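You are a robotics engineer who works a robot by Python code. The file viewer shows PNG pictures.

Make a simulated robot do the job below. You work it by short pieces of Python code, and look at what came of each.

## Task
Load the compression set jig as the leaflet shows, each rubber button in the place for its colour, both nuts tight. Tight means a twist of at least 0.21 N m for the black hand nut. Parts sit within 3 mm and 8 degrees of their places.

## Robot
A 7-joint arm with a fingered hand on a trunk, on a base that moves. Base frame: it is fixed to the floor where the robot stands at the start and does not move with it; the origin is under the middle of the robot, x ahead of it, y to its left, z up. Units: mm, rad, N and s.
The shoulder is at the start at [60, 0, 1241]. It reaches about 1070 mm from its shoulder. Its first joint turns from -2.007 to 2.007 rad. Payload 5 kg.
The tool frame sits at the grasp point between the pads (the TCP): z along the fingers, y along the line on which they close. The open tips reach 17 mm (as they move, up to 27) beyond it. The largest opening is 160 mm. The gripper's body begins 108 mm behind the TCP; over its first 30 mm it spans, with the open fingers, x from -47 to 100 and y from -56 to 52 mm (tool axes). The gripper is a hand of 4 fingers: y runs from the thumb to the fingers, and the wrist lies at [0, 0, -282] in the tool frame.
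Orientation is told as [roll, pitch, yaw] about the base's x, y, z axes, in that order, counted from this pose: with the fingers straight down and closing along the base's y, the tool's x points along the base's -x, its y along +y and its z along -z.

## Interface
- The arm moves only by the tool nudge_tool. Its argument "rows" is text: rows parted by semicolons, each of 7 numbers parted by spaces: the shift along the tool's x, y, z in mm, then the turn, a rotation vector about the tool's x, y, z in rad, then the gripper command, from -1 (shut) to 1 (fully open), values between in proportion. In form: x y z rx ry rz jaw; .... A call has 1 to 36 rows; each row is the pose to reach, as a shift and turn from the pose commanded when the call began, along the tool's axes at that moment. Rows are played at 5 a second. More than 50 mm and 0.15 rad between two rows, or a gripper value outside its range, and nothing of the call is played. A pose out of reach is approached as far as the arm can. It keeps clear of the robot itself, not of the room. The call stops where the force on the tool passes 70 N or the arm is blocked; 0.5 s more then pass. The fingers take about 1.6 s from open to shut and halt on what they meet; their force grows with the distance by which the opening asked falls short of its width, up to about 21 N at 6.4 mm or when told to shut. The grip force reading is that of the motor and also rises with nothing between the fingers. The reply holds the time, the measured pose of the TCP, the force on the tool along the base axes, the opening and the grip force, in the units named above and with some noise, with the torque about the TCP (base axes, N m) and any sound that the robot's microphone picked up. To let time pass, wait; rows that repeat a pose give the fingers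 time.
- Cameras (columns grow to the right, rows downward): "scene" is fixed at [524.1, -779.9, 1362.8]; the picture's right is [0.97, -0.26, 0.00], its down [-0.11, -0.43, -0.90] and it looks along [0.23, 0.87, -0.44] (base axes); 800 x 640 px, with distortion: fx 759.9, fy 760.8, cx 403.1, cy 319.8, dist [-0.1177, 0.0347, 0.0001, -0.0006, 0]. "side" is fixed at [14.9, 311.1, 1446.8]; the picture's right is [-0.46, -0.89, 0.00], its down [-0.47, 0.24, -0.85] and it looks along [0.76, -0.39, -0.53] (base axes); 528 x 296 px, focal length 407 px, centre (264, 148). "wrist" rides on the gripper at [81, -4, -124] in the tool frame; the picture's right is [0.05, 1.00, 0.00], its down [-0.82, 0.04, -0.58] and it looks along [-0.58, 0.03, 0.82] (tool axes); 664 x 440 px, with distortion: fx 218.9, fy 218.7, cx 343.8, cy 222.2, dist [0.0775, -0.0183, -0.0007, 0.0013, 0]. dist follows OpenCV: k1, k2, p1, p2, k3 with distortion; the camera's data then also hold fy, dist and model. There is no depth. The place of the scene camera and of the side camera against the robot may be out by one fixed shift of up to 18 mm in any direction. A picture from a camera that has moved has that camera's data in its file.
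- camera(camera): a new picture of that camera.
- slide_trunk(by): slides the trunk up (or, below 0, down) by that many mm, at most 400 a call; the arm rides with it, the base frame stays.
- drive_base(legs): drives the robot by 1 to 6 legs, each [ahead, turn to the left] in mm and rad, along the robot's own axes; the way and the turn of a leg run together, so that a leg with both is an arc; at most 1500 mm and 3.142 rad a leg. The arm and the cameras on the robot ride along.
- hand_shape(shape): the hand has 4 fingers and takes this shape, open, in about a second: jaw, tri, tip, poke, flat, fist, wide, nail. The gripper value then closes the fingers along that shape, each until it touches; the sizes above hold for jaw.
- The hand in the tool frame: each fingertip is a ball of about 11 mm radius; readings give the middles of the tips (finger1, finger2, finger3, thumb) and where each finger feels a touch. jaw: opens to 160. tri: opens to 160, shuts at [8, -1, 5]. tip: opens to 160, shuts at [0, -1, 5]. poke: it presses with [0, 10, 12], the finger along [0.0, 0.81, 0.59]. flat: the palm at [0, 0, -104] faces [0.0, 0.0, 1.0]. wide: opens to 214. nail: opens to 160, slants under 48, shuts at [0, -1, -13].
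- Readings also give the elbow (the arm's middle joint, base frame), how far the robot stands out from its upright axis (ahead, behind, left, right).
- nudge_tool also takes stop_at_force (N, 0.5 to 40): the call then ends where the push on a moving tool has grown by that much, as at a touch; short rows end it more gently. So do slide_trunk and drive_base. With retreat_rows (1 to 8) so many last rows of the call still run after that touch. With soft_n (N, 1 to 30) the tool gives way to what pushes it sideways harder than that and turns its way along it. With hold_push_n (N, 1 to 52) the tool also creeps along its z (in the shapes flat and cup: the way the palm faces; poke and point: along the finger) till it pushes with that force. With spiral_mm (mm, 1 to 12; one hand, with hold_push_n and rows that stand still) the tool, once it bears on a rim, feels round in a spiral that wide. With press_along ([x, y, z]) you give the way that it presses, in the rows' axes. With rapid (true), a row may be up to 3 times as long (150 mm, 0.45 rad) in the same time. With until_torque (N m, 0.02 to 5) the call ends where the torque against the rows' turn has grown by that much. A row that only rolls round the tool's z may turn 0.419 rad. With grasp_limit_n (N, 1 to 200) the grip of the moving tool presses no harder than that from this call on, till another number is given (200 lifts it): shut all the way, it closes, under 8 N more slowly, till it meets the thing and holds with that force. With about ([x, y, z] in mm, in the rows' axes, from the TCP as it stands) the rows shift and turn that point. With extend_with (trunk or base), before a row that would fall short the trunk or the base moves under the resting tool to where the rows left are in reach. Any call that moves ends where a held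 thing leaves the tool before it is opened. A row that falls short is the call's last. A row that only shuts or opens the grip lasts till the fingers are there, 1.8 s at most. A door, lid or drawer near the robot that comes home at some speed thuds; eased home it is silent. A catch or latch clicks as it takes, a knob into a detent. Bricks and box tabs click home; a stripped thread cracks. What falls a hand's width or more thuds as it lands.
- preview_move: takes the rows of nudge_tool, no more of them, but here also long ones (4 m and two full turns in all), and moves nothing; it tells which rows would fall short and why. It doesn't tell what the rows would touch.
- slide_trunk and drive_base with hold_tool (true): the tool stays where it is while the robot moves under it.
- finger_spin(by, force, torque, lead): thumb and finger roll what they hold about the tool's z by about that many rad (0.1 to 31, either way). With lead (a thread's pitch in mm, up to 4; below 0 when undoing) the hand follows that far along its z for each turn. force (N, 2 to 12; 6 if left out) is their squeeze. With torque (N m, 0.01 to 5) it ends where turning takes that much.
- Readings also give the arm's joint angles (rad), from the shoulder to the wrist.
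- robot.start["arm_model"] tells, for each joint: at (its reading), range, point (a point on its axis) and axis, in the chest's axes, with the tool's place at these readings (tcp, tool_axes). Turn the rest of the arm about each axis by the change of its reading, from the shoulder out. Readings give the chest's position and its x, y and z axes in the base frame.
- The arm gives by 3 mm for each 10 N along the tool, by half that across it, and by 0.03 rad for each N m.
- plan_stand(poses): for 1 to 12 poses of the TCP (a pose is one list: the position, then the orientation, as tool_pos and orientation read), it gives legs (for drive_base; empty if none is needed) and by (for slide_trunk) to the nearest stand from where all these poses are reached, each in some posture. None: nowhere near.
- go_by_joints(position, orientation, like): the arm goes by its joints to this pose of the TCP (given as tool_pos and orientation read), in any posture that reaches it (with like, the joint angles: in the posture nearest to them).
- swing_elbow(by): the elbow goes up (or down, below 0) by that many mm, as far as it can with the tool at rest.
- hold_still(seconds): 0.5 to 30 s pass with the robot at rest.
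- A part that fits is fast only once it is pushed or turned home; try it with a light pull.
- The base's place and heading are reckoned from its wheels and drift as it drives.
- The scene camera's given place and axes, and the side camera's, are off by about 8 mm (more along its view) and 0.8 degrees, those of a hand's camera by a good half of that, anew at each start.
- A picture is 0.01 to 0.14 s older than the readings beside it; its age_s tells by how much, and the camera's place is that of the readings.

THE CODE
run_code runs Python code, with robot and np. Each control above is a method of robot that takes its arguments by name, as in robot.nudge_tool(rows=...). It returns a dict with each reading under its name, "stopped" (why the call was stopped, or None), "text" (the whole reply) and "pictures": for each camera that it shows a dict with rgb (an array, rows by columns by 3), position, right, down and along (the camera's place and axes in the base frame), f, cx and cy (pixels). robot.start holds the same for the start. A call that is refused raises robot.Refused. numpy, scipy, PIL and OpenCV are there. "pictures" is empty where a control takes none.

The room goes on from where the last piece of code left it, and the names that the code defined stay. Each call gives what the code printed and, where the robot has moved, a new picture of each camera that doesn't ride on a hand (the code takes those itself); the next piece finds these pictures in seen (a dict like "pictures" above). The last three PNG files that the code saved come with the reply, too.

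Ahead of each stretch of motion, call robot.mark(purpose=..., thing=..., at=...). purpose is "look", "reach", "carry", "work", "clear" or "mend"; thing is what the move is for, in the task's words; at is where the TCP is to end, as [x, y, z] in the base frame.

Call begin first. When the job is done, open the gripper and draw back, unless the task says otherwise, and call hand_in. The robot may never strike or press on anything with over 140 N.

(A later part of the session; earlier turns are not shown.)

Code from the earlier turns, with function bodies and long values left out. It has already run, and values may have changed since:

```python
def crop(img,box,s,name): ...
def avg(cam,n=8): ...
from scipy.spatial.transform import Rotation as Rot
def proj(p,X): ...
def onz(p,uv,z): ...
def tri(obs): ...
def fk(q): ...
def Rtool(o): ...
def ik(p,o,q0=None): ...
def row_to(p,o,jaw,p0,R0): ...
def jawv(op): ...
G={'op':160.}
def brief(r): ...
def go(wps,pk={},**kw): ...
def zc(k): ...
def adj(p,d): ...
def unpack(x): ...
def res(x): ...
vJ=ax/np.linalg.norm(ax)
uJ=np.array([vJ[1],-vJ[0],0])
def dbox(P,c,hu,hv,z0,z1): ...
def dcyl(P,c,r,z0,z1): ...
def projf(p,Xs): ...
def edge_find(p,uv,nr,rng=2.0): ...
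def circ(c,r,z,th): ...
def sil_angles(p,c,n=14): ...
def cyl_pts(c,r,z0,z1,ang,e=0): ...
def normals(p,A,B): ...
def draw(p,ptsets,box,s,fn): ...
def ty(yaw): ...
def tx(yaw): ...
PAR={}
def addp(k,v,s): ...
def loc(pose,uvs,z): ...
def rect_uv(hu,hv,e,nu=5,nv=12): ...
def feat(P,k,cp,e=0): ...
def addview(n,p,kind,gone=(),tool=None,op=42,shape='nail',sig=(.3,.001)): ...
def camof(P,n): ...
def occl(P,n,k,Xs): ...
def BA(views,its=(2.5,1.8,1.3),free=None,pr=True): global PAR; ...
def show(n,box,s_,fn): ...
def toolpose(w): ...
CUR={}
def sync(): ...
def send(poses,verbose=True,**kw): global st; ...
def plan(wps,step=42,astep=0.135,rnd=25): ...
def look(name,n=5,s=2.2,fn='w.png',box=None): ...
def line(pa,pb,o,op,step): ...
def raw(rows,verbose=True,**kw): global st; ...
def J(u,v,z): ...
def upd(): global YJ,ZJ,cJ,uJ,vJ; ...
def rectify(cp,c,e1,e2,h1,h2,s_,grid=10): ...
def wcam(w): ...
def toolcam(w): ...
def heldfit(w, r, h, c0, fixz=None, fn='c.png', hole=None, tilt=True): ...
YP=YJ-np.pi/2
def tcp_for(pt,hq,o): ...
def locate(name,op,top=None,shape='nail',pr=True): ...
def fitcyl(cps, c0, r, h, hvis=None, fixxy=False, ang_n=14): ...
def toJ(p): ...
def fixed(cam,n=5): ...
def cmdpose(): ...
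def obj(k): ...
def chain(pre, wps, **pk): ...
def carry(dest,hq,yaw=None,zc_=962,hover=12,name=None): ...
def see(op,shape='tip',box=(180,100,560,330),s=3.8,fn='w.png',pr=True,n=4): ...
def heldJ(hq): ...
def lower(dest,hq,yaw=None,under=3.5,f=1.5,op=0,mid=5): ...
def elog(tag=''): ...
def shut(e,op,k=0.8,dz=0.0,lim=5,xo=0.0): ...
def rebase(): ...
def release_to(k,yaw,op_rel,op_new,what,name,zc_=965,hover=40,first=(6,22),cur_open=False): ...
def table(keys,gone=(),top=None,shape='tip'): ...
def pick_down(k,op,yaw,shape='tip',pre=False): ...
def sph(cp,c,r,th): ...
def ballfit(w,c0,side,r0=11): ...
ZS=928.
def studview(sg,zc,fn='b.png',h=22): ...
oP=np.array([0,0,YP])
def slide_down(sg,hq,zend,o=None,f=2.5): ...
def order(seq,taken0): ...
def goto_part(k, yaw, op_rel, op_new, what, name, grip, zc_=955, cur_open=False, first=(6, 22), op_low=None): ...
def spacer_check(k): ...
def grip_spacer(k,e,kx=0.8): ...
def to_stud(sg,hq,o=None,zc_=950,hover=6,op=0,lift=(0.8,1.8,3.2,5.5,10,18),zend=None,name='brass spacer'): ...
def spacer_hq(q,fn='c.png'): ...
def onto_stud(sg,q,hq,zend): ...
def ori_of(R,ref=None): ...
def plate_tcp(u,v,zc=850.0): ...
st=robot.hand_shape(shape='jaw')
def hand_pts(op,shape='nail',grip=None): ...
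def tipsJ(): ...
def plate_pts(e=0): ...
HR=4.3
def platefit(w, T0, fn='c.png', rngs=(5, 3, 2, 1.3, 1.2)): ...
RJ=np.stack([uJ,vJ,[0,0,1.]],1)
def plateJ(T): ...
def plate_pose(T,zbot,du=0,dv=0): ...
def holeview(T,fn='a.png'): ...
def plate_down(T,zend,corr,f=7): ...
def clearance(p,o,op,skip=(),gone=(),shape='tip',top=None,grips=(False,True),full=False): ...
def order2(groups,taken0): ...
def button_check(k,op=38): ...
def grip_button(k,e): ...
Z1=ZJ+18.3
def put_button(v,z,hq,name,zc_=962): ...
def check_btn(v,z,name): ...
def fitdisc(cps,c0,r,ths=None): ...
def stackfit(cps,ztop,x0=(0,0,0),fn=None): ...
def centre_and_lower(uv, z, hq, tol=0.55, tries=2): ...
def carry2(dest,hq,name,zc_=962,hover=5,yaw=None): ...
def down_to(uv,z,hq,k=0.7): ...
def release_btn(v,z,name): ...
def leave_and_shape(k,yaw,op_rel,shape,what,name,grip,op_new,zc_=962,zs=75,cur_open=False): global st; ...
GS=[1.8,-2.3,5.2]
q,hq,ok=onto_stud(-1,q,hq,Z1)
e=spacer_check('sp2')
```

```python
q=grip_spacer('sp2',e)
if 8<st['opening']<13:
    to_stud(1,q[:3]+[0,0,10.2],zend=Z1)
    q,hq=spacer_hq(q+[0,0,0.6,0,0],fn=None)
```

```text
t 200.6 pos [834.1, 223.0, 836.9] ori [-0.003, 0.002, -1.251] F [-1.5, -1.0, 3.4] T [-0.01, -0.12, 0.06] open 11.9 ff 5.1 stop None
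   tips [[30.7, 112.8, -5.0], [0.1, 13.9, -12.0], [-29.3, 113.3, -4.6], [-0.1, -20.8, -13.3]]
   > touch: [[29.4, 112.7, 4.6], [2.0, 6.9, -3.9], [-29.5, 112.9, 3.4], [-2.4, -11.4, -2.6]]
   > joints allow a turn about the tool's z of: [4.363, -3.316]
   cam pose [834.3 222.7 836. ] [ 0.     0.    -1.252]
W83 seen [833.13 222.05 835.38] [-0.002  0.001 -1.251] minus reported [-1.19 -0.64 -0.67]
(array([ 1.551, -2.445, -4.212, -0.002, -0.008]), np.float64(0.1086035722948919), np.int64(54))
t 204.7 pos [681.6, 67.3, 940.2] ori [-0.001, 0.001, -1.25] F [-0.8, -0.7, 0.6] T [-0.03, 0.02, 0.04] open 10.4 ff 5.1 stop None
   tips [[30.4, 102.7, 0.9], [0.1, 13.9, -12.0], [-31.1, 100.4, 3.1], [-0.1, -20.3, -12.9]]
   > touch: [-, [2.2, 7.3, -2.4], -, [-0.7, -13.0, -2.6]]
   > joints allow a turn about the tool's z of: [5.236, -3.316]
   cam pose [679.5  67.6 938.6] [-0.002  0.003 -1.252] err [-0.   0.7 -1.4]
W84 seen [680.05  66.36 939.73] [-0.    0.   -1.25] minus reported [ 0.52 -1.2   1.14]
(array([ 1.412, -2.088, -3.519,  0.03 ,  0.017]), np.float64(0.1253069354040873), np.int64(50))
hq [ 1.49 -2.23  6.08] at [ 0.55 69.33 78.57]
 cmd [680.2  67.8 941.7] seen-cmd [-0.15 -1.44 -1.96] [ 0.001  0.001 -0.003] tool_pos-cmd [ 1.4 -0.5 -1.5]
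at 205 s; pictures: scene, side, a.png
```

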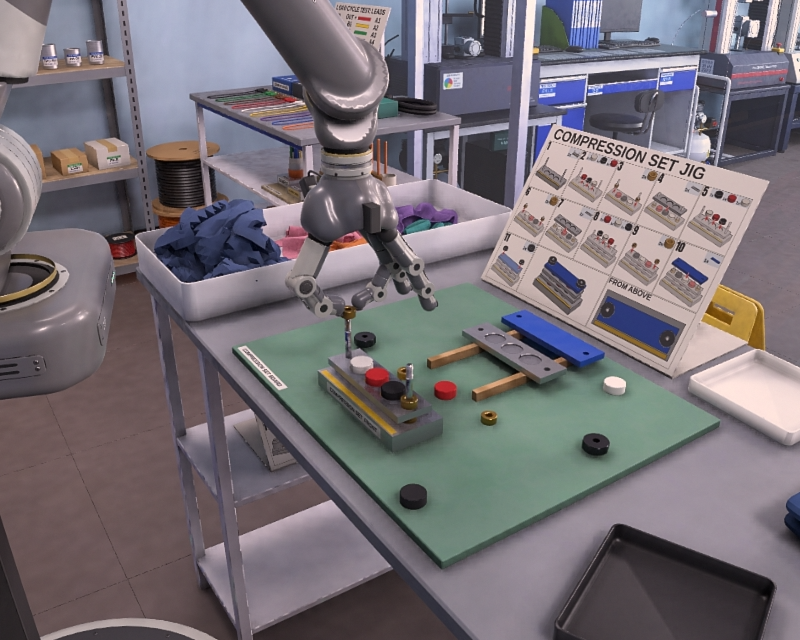

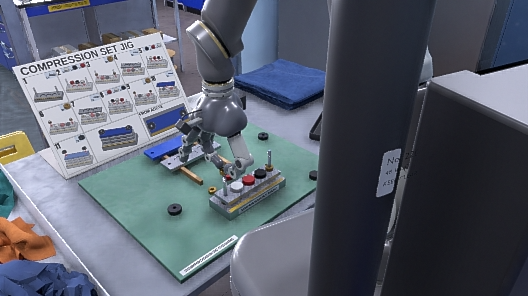

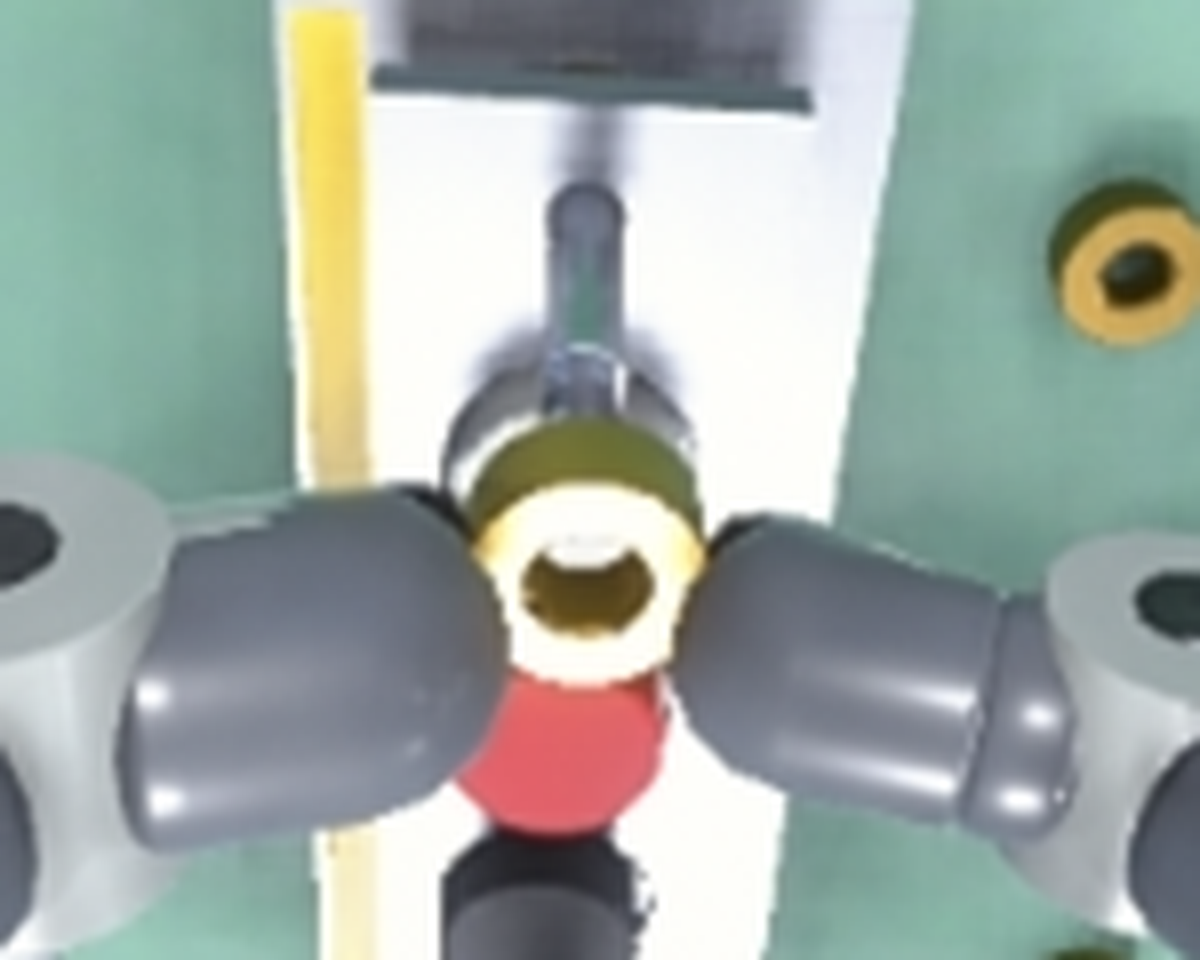

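```python
q,hq,ok=onto_stud(1,q,hq,Z1)
```

```text
t 205.7 pos [679.8, 67.9, 936.4] ori [-0.001, 0.001, -1.25] F [-0.2, -0.3, -0.8] T [-0.01, 0.03, 0.01] open 10.4 ff 5.0 stop None
   tips [[30.4, 102.7, 0.9], [0.1, 13.9, -12.0], [-31.1, 100.4, 3.1], [-0.1, -20.3, -12.9]]
   > touch: [-, [1.6, 7.4, -1.8], -, [-1.3, -11.9, -2.4]]
   > joints allow a turn about the tool's z of: [5.236, -3.316]
   cam pose [679.9  67.1 934.1] [-0.001  0.002 -1.251] err [ 0.6  0.3 -1.5]
W85 seen [679.09  67.   934.62] [-0.001  0.001 -1.25 ] minus reported [-0.82 -0.11  0.5 ]
(array([ 5.946, -2.279, -9.854,  0.012,  0.111]), np.float64(0.34482883510721973), np.int64(45))
hq [ 6.48 -2.34 -0.25] at [-0.25 75.22 79.8 ]
 cmd [680.1  67.2 937. ] seen-cmd [-0.99 -0.24 -2.41] [ 0.     0.001 -0.003] tool_pos-cmd [-0.3  0.7 -0.6]
not lined up
at 206 s; pictures: scene, side, a.png
```

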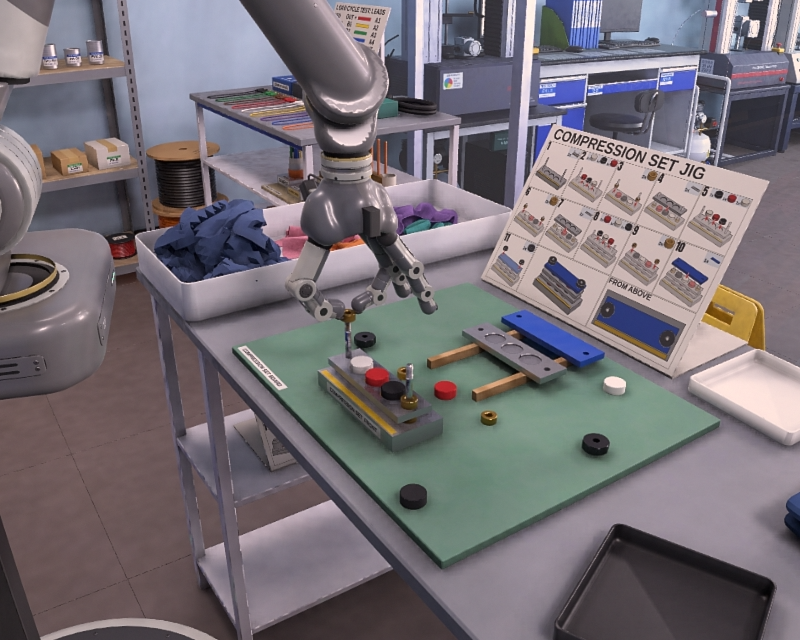

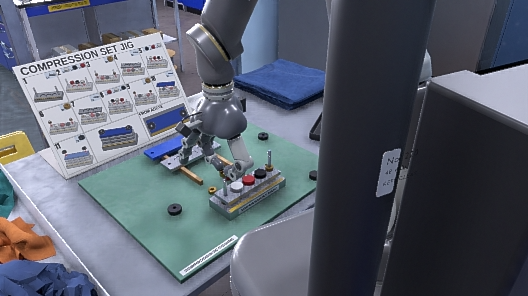

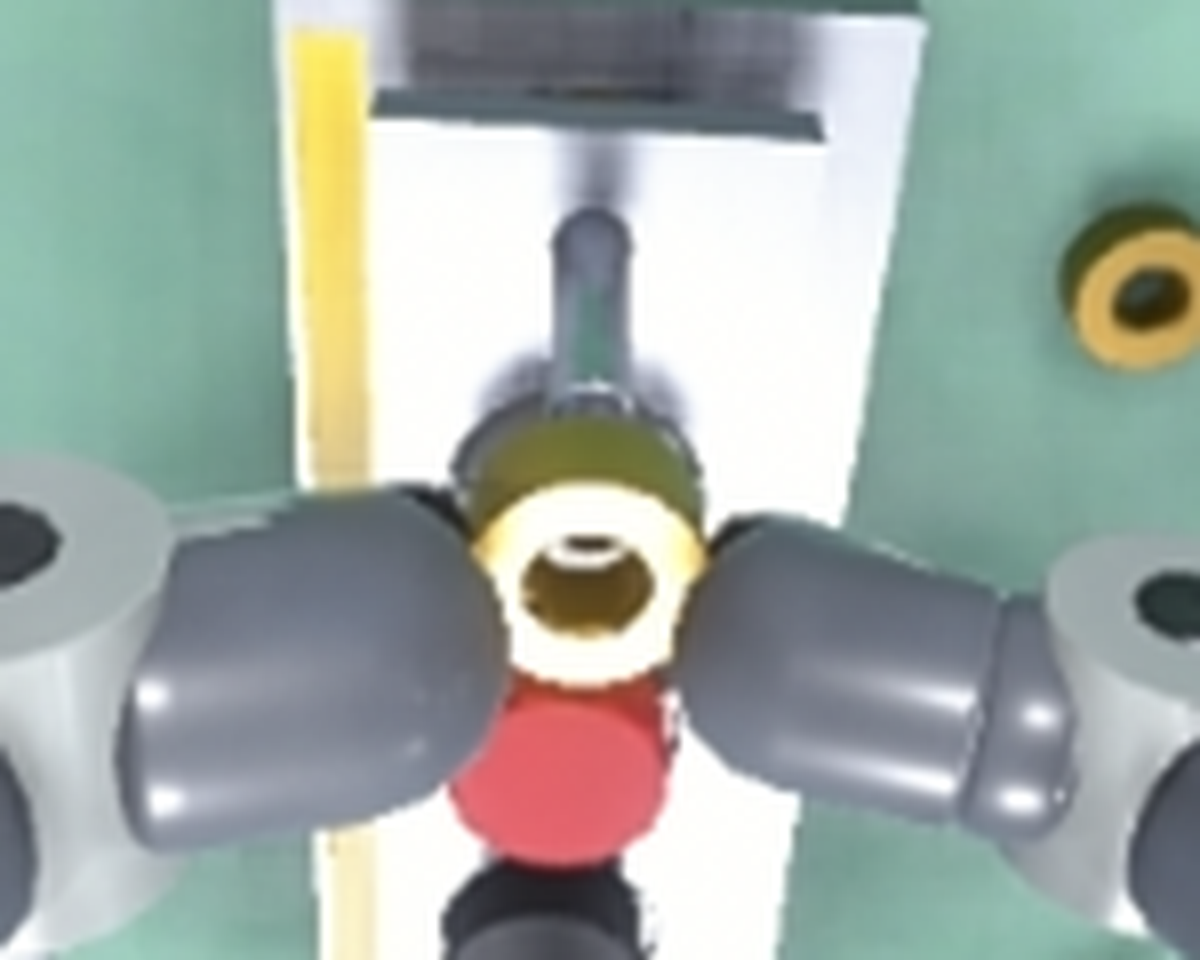

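```python
hq=np.array([1.49,-2.23,6.08]);print(heldJ(hq).round(2))
def slide_spacer(sg,hq,zend):
    e=heldJ(hq)[:2]-[0,70*sg]
    if np.hypot(*e)>1.1: print('not lined up');return False
    corr=-0.7*(e[0]*uJ+e[1]*vJ);p=CUR['p'].copy();o=CUR['o'].copy();zb=(p+CUR['R']@hq)[2]
    z=lambda zz:p+corr+[0,0,zz-zb]
    send([(z(zb-0.7),o,0)]+line(z(zb-0.7),z(ZS-9),o,0,2)+line(z(ZS-9),z(zend+5),o,0,4.9)+line(z(zend+5),z(zend-3),o,0,1.9),stop_at_force=4)
    w=see(12,shape='nail',box=(270,150,420,300),s=7,fn='b.png');print('spacer foot',heldJ(hq).round(2),'wanted',zend-ZJ);return True
def onto_stud(sg,q,hq,zend):
    rebase();t=tcp_for(J(0,70*sg,ZS+1.5),hq,oP);a=t+[0,0,2]
    send(line(CUR['p'],a,oP,0,2)+line(a,t,oP,0,1.1),verbose=False)
    see(12,shape='nail',fn=None);print('over stud',heldJ(hq).round(2))
    return q,hq,slide_spacer(sg,hq,zend)
slide_spacer(1,hq,Z1)
```

```text
[-0.16 70.24 73.46]
t 210.4 pos [679.9, 67.5, 881.1] ori [-0.001, 0.003, -1.253] F [0.2, 0.1, 1.2] T [-0.01, -0.02, -0.03] open 10.6 ff 4.8 stop stopped in row 20: the force on the tool changed by as much as was asked; the commanded pose now lies on the row's line, as far along as the tool got
   tips [[30.4, 102.7, 0.9], [0.1, 13.9, -12.0], [-31.1, 100.4, 3.1], [-0.1, -20.3, -12.9]]
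   > touch: [-, [0.7, 7.0, -3.1], -, [0.2, -12.0, -2.5]]
   > joints allow a turn about the tool's z of: [5.061, -3.491]
   > stopped in row 20: the force on the tool changed by as much as was asked; the commanded pose now lies on the row's line, as far along as the tool got
   cam pose [679.5  66.2 878.9] [ 0.     0.002 -1.252] err [ 0.2 -0.7  2.5]
W86 seen [679.18  66.1  879.73] [ 0.     0.001 -1.25 ] minus reported [-0.28 -0.07  0.81]
spacer foot [-0.35 69.35 18.57] wanted 18.299999999999955
at 210 s; pictures: scene, side, b.png
```

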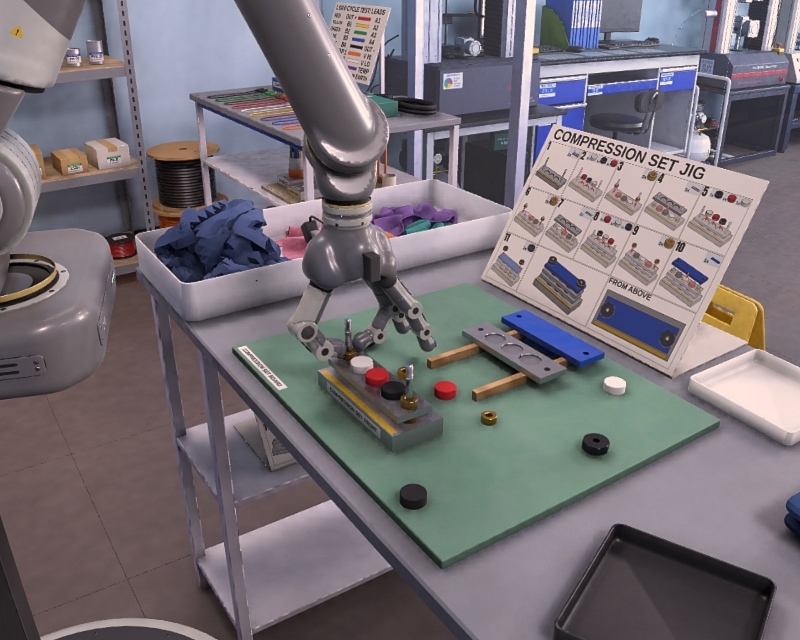

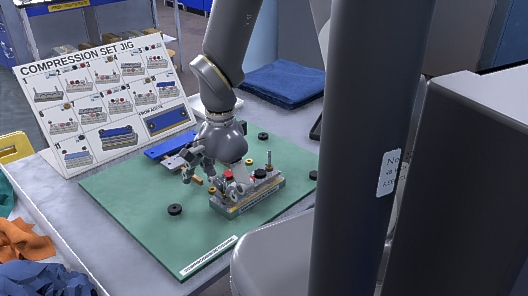

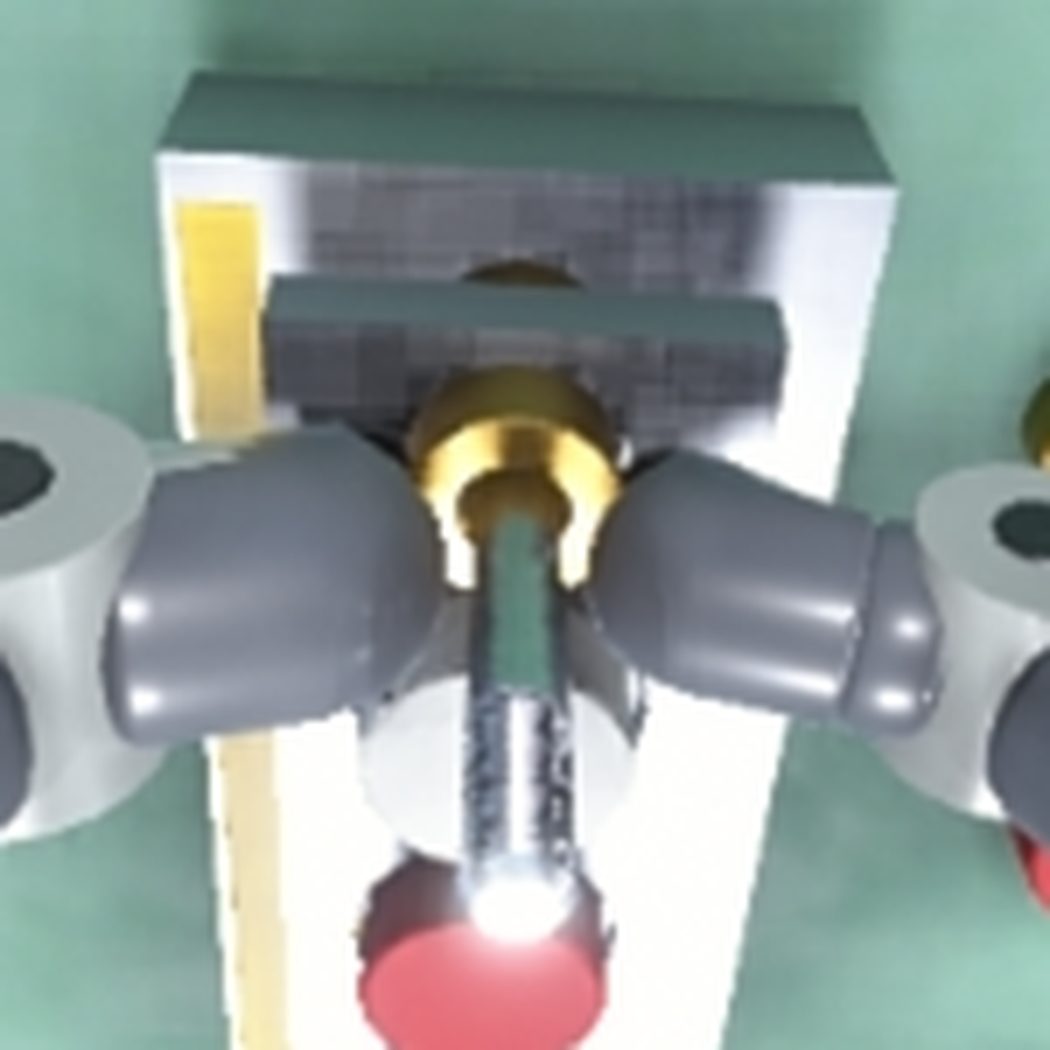

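```python
import linecache
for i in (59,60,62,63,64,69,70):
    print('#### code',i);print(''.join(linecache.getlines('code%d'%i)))
print({k:(toJ(np.r_[PAR[k][:2],852.7]).round(2),PAR[k][2:]) for k in('p1','p2','p3')})
S=avg('scene',8);crop(S['rgb'],(400,295,640,415),6,'a.png')
```

```text
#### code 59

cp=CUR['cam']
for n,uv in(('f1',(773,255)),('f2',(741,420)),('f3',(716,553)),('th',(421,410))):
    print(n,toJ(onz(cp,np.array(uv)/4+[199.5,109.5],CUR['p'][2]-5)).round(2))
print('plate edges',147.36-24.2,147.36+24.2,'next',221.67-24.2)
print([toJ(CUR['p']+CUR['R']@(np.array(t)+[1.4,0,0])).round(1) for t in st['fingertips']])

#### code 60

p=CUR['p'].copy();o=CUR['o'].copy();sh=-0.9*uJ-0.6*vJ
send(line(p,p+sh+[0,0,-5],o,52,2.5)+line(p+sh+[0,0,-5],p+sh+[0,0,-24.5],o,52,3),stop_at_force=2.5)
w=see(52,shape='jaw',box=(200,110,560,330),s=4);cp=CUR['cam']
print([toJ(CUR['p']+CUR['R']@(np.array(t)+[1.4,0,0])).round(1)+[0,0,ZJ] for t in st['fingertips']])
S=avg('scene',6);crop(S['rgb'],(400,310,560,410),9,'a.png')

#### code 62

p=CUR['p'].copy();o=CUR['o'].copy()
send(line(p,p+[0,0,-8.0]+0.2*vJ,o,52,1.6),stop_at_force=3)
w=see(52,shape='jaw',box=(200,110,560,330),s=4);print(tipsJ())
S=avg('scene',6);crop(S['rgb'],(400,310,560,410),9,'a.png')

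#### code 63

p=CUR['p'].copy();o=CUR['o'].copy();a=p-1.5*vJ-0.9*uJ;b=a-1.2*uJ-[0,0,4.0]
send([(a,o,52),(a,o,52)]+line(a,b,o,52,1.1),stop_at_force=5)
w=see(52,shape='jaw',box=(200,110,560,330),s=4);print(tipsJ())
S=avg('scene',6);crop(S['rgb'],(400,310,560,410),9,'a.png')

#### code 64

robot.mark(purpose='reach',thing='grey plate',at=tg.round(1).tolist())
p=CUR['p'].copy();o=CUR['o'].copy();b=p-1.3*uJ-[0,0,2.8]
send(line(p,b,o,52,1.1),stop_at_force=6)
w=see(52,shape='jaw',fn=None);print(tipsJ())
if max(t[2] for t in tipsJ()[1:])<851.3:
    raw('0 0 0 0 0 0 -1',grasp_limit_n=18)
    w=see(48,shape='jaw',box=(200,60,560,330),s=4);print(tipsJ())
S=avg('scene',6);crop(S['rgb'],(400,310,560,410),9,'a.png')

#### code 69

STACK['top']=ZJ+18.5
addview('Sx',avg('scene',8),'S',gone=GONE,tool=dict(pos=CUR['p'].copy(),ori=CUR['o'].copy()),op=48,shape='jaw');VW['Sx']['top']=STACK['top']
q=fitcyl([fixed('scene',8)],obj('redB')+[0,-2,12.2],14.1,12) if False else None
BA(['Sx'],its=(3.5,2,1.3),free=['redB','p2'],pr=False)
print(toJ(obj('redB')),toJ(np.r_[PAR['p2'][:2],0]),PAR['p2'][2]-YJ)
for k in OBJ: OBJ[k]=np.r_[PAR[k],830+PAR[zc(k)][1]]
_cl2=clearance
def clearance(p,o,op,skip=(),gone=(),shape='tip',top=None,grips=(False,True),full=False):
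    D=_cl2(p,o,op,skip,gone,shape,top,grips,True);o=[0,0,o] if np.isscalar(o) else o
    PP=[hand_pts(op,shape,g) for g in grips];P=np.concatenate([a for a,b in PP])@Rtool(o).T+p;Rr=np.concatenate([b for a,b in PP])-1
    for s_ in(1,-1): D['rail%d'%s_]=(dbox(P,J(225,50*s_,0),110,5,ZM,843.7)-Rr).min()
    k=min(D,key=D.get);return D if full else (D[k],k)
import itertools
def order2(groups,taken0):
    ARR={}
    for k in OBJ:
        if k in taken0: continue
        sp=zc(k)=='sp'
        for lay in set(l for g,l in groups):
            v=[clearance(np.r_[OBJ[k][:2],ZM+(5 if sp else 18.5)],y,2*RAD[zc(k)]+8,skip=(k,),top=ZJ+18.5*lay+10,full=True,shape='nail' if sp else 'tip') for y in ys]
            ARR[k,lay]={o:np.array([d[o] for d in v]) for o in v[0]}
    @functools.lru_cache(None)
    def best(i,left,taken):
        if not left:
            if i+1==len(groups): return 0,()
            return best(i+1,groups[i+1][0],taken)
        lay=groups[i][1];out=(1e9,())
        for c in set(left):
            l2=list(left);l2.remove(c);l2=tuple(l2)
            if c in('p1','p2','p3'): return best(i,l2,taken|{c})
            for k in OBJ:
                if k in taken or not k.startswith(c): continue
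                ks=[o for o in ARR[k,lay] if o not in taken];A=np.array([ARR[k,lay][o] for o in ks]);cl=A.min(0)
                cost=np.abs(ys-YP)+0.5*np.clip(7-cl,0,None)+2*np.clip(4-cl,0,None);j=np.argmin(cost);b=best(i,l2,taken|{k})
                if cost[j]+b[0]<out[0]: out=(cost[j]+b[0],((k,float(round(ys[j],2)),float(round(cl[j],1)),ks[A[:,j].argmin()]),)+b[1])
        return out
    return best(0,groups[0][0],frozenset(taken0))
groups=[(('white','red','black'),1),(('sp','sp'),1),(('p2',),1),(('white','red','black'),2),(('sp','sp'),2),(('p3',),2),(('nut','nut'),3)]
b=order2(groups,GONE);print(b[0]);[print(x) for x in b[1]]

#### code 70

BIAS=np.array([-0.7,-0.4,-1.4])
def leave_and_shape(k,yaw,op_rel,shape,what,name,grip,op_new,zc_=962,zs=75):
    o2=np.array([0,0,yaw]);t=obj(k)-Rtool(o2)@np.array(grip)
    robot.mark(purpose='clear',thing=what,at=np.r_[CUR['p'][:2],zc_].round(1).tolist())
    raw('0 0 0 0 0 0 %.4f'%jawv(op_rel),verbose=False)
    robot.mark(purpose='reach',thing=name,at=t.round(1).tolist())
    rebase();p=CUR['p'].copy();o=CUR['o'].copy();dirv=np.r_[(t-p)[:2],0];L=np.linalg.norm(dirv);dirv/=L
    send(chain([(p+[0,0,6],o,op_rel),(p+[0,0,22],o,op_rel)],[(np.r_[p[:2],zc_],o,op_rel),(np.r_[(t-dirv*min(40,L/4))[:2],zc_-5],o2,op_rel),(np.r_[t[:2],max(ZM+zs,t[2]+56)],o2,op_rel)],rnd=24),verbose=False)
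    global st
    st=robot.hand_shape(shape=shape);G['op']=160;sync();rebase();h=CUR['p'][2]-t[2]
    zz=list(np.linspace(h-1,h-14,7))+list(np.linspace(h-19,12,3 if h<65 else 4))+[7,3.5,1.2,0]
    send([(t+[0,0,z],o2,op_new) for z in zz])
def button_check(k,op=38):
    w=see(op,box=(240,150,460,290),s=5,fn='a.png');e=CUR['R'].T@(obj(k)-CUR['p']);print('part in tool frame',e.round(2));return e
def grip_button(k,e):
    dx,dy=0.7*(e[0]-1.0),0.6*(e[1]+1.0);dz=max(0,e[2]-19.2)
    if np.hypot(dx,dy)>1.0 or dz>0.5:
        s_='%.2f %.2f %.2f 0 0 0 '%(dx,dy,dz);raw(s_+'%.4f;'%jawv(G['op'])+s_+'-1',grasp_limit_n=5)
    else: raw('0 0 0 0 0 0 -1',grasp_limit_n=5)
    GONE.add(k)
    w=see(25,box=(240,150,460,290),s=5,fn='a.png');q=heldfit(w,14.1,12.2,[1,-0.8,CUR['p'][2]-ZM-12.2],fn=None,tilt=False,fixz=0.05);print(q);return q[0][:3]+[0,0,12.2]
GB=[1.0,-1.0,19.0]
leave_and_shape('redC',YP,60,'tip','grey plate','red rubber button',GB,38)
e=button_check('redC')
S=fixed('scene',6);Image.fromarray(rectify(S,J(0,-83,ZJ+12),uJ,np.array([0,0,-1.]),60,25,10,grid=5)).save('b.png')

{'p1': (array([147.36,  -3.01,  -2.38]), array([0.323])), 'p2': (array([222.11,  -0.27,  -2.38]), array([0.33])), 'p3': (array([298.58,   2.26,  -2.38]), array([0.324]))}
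at 210 s; pictures: a.png
```

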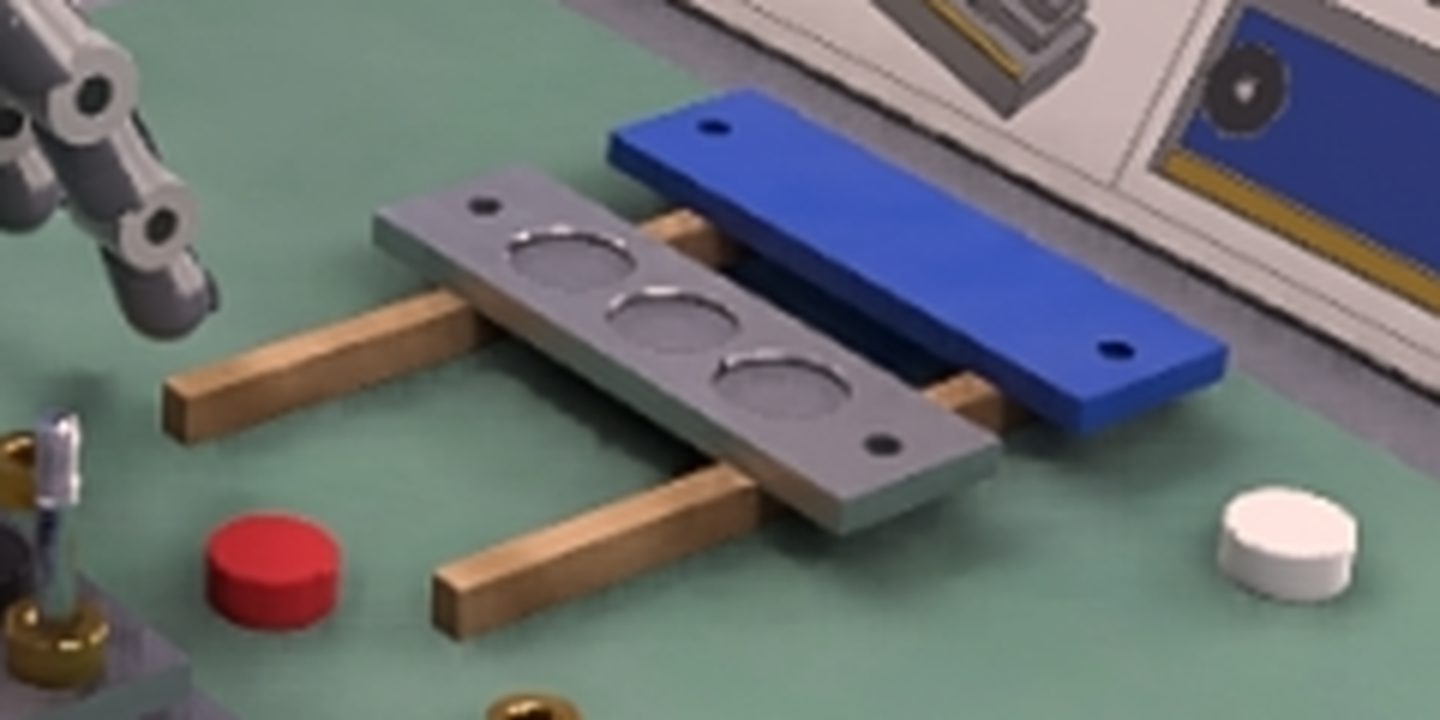

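```python
RG=Rtool([0,0,YP+0.005])@Rot.from_rotvec([-0.028,0,0]).as_matrix();oG=ori_of(RG)
tg=plate_tcp(221.7,-0.3)
robot.mark(purpose='clear',thing='brass spacer',at=np.r_[CUR['p'][:2],955].round(1).tolist())
raw('0 0 0 0 0 0 %.4f'%jawv(30),verbose=False)
robot.mark(purpose='reach',thing='grey plate',at=tg.round(1).tolist())
rebase();p=CUR['p'].copy();o=CUR['o'].copy()
send(chain([(p+[0,0,6],o,30),(p+[0,0,22],o,30)],[(np.r_[p[:2],958],o,30),(np.r_[(0.3*p+0.7*tg)[:2],950],oG,30),(tg+[0,0,65],oG,30)],rnd=22),verbose=False)
st=robot.hand_shape(shape='jaw');G['op']=160;sync();rebase()
send([(tg+[0,0,z],oG,52) for z in(63,60,57,53,49,44,39,33,27,23,20.5,19.3,19)])
w=see(52,shape='jaw',box=(200,110,560,330),s=4);elog();print(tipsJ())
print('TCP error',(toJ(CUR['p'])-toJ(tg)).round(2),(CUR['o']-oG).round(4))
S=avg('scene',6);crop(S['rgb'],(440,290,620,400),8,'a.png')
```

```text
t 218.6 pos [911.1, 72.4, 875.7] ori [0.027, 0.001, -1.239] F [-0.2, 0.4, 0.2] T [-0.03, 0.02, -0.02] open 52.0 ff 0.1 stop None
   tips [[29.9, 35.9, 5.1], [0.3, 36.3, 5.8], [-29.9, 36.4, 6.4], [-0.1, -39.1, 3.5]]
   > joints allow a turn about the tool's z of: [4.712, -2.967]
   cam pose [909.8  72.  874.2] [ 0.028 -0.001 -1.241] err [0.3 2.  0.2]
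W87 seen [909.32  71.14 874.58] [ 0.028 -0.001 -1.24 ] minus reported [-0.47 -0.84  0.37]
 cmd [910.1  70.1 874.8] seen-cmd [-0.82  1.02 -0.21] [-0.001 -0.001  0.003] tool_pos-cmd [1.  2.3 0.9]
[[257.5, 31.1, 870.5], [258.1, 1.5, 869.8], [258.5, -28.7, 869.2], [182.7, 0.5, 870.0]]
TCP error [ 0.22  1.2  19.59] [ 0.    -0.001  0.003]
at 219 s; pictures: scene, side, w.png, a.png
```

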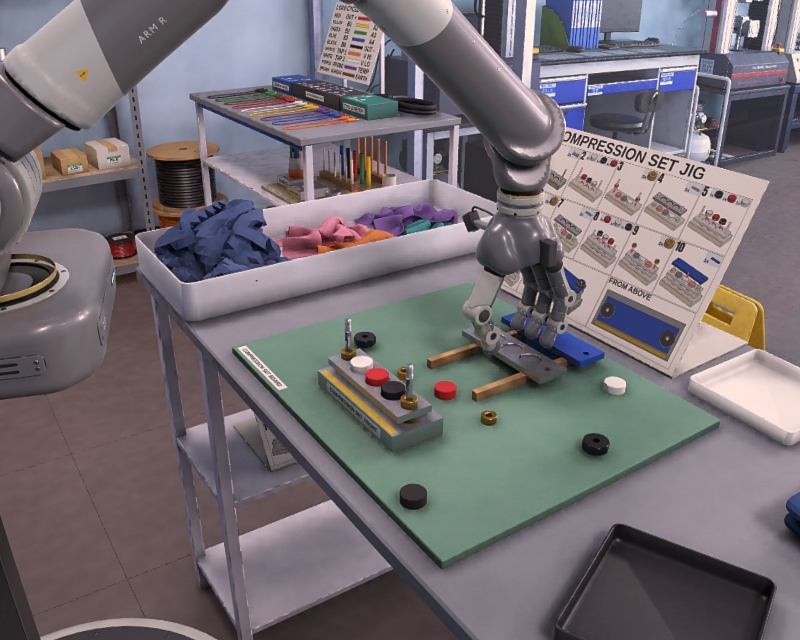

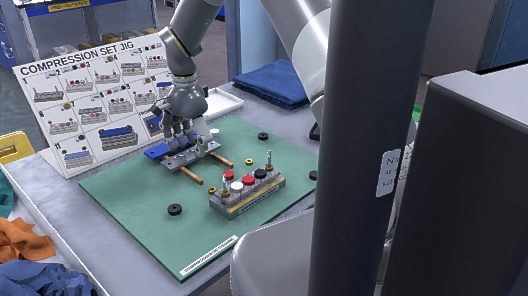

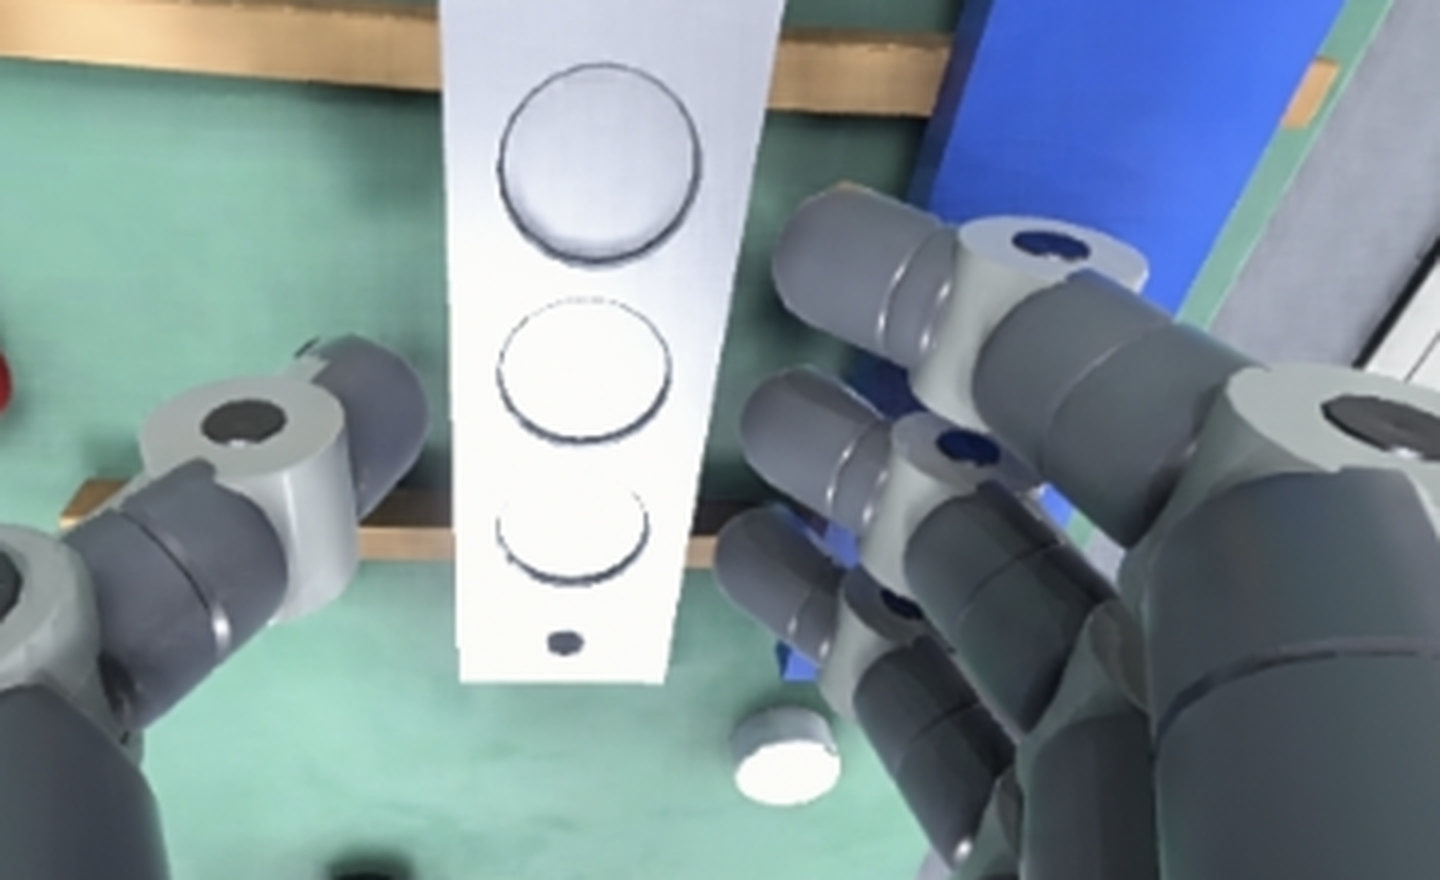

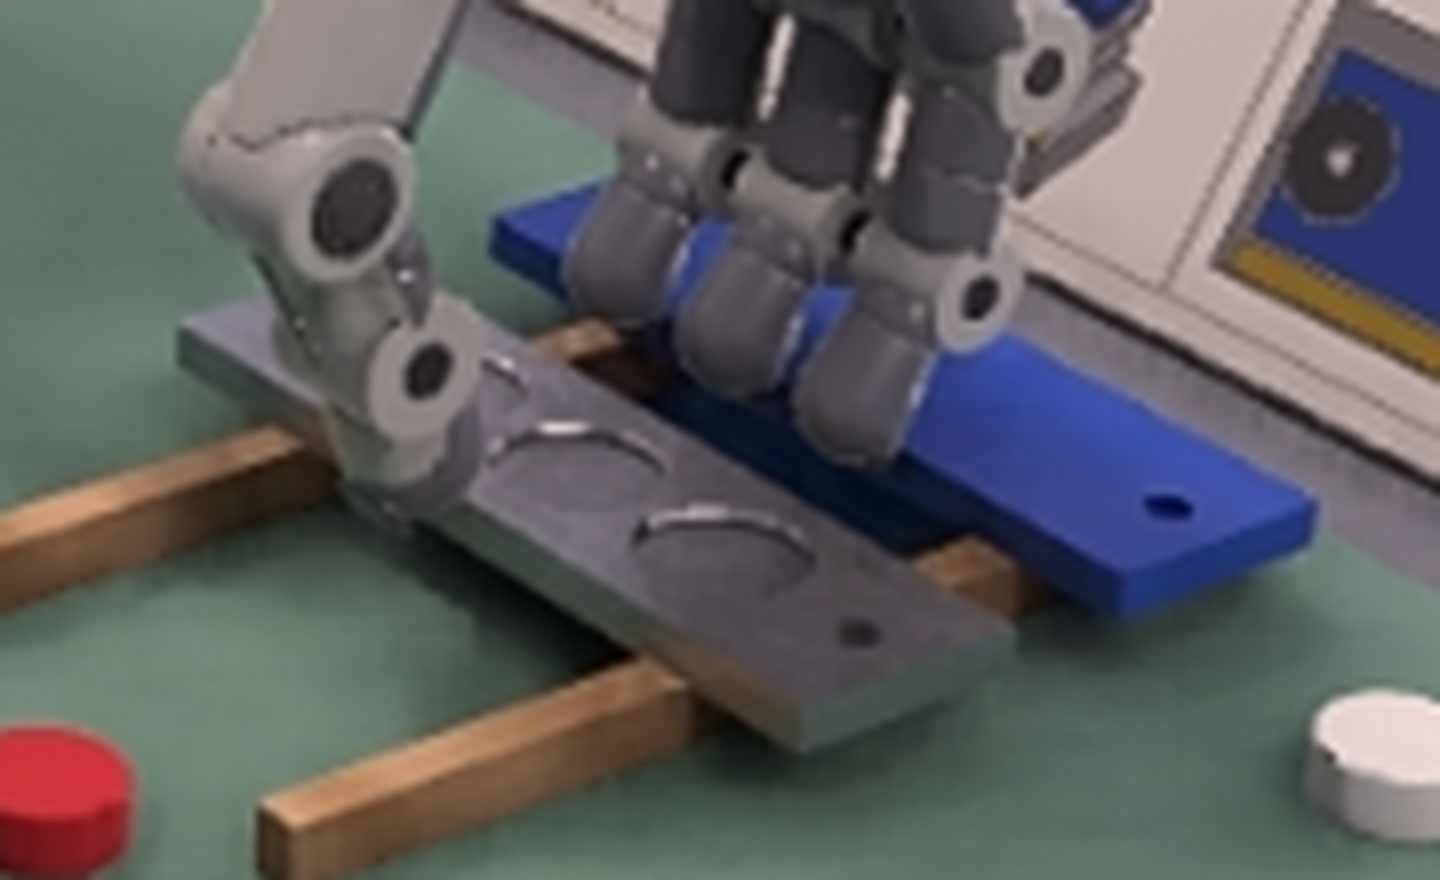

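```python
cp=CUR['cam']
for n,uv in(('f1',(773,258)),('f2',(740,422)),('f3',(715,555)),('th',(427,408))):
    print(n,toJ(onz(cp,np.array(uv)/4+[199.5,109.5],CUR['p'][2]-5)).round(2))
def plate_pts(e=0):
    hu,hv=24.1,83.1;a=np.linspace(-.85,.85,9)+e;b=np.linspace(-.96,.96,40)+e;th=np.linspace(0,6.283,16,endpoint=False)+e
    bf=b[(np.abs(np.linspace(-.96,.96,40)*hv-VG)>48)];bn=b[(np.abs(np.linspace(-.96,.96,40)*hv-VG+2)>18)]
    hh=np.c_[HR*np.cos(th),HR*np.sin(th)]
    Q=np.r_[np.c_[a*hu,np.full(9,hv)],np.c_[a*hu,np.full(9,-hv)],np.c_[np.full(len(bf),hu),bf*hv],np.c_[np.full(len(bn),-hu),bn*hv],hh+[0,70],hh-[0,70]]
    return np.c_[Q,np.zeros(len(Q))]
VG=0
T0=(CUR['R'].T@RJ,CUR['R'].T@(np.r_[PAR['p2'][:2],852.7]-CUR['p']))
T0=platefit(w,T0,rngs=(2.5,1.6,1.2));plateJ(T0)
BA([CUR['name']],its=(1.5,1.2),free=['p2','p3'],pr=False);print({k:(toJ(np.r_[PAR[k][:2],852.7]).round(2),PAR[k][2:]-YJ) for k in('p2','p3')})
```

```text
f1 [246.91  31.41  14.5 ]
f2 [247.18   2.61  14.5 ]
f3 [247.65 -27.05  14.5 ]
th [195.61   2.92  14.5 ]
plate fit 97 of 97 mad px 0.13 change [ 0.079 -0.056 -0.272 -0.002  0.01   0.006] sd [0.026 0.034 0.097 0.001 0.007 0.   ]
plate top centre [222.05  -0.19  -2.11] rot [-0.002  0.011  0.006] holes below [[221.56, 69.79, -11.27], [222.35, -70.21, -10.95]]
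{'p2': (array([222.04,  -0.33,  -2.38]), array([0.006])), 'p3': (array([298.74,   2.31,  -2.38]), array([0.002]))}
at 219 s; pictures: c.png
```

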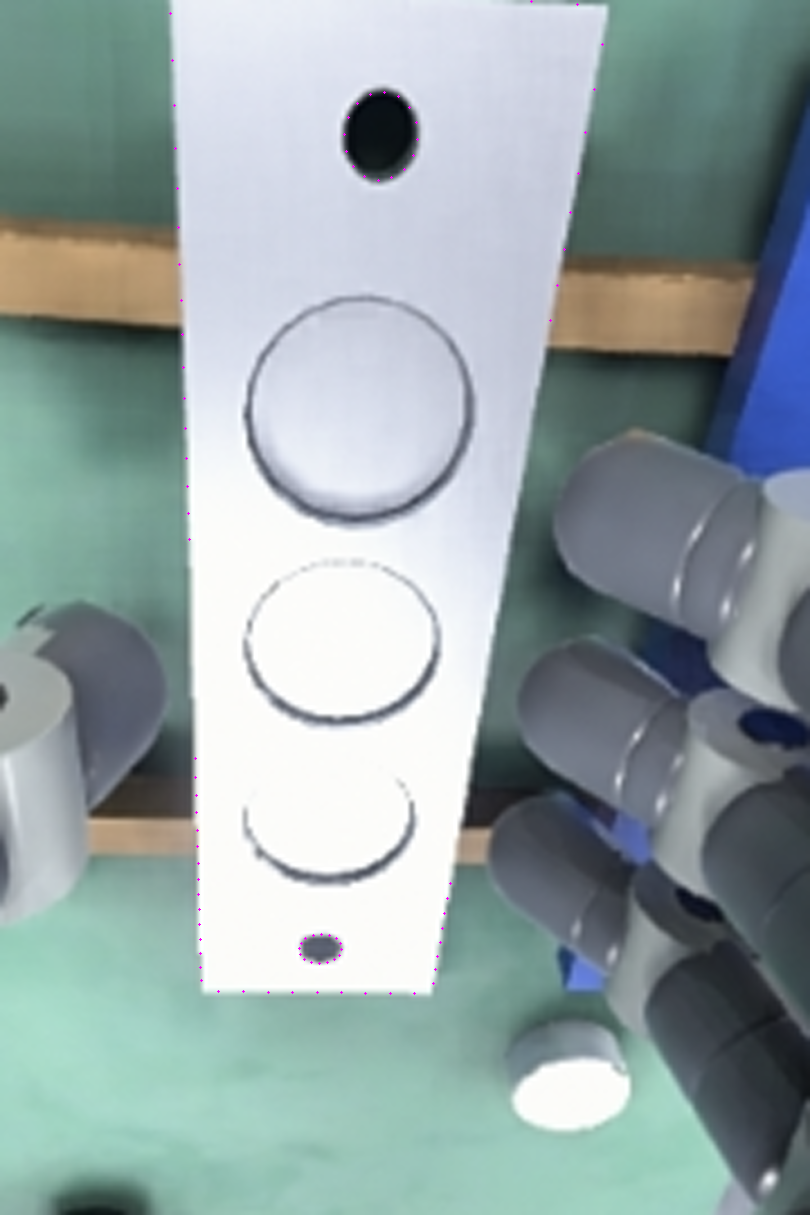

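```python
p=CUR['p'].copy();o=CUR['o'].copy();b=p+0.3*uJ-0.4*vJ-[0,0,20.3]
send(line(p,p+0.3*uJ-[0,0,6],o,52,3)+line(p+0.3*uJ-[0,0,6],b,o,52,2.5),stop_at_force=3.5)
w=see(52,shape='jaw',box=(200,110,560,330),s=4);print(tipsJ())
if max(t[2] for t in tipsJ())<851.3:
    raw('0 0 0 0 0 0 -1',grasp_limit_n=18)
    w=see(48,shape='jaw',box=(200,60,560,330),s=4);print(tipsJ())
    T0=(CUR['R'].T@RJ,CUR['R'].T@(np.r_[PAR['p2'][:2],852.7]-CUR['p']))
    T0=platefit(w,T0,rngs=(3,2,1.3,1.2));plateJ(T0)
S=avg('scene',6);crop(S['rgb'],(440,290,620,400),8,'a.png')
```

```text
t 221.2 pos [911.3, 69.8, 855.0] ori [0.029, 0.0, -1.24] F [-1.3, -0.6, 1.5] T [0.03, -0.09, -0.01] open 51.8 ff 0.0 stop stopped in row 9: the force on the tool changed by as much as was asked; the commanded pose now lies on the row's line, as far along as the tool got
   tips [[29.9, 35.9, 5.1], [0.3, 36.3, 5.8], [-29.9, 36.4, 6.4], [-0.1, -39.1, 3.5]]
   > touch: [[30.3, 52.8, 3.0], [-0.7, 53.2, 2.9], [-30.5, 53.0, 3.1], -]
   > joints allow a turn about the tool's z of: [4.712, -2.967]
   > stopped in row 9: the force on the tool changed by as much as was asked; the commanded pose now lies on the row's line, as far along as the tool got
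   cam pose [910.6  68.4 855.5] [ 0.03  -0.001 -1.241] err [ 0.8 -2.4  1.2]
W88 seen [909.65  69.34 855.04] [ 0.031 -0.001 -1.24 ] minus reported [-0.93  0.9  -0.43]
[[257.2, 29.3, 851.0], [257.9, -0.3, 850.4], [258.2, -30.5, 849.8], [182.4, -1.3, 850.3]]
t 222.2 pos [911.6, 70.0, 854.5] ori [0.027, 0.0, -1.238] F [0.9, -0.2, 0.1] T [0.01, -0.03, 0.0] open 43.7 ff 17.8 stop None
   tips [[30.3, 32.1, 6.0], [0.0, 32.0, 6.4], [-29.7, 32.0, 6.3], [0.5, -34.8, 4.4]]
   > mean force: [0.41, -0.11, 0.54]
   > touch: [[30.5, 24.1, 6.2], [-0.1, 23.7, 6.2], [-30.1, 24.2, 6.1], [-0.1, -23.3, 3.5]]
   > joints allow a turn about the tool's z of: [4.712, -2.967]
   cam pose [910.8  68.6 855. ] [ 0.029 -0.001 -1.24 ]
W89 seen [909.93  69.59 854.53] [ 0.03  -0.001 -1.239] minus reported [-0.89  0.96 -0.44]
[[253.8, 29.8, 849.5], [253.9, -0.5, 849.1], [254.2, -30.2, 849.2], [187.1, -0.6, 849.1]]
plate fit 97 of 97 mad px 0.13 change [ 0.123  0.021 -0.181 -0.002  0.002  0.005] sd [0.023 0.035 0.081 0.001 0.007 0.   ]
plate top centre [222.05  -0.21  -2.2 ] rot [-0.002  0.002  0.005] holes below [[221.65, 69.77, -11.33], [222.42, -70.23, -11.06]]
at 222 s; pictures: scene, side, w.png, c.png, a.png
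```

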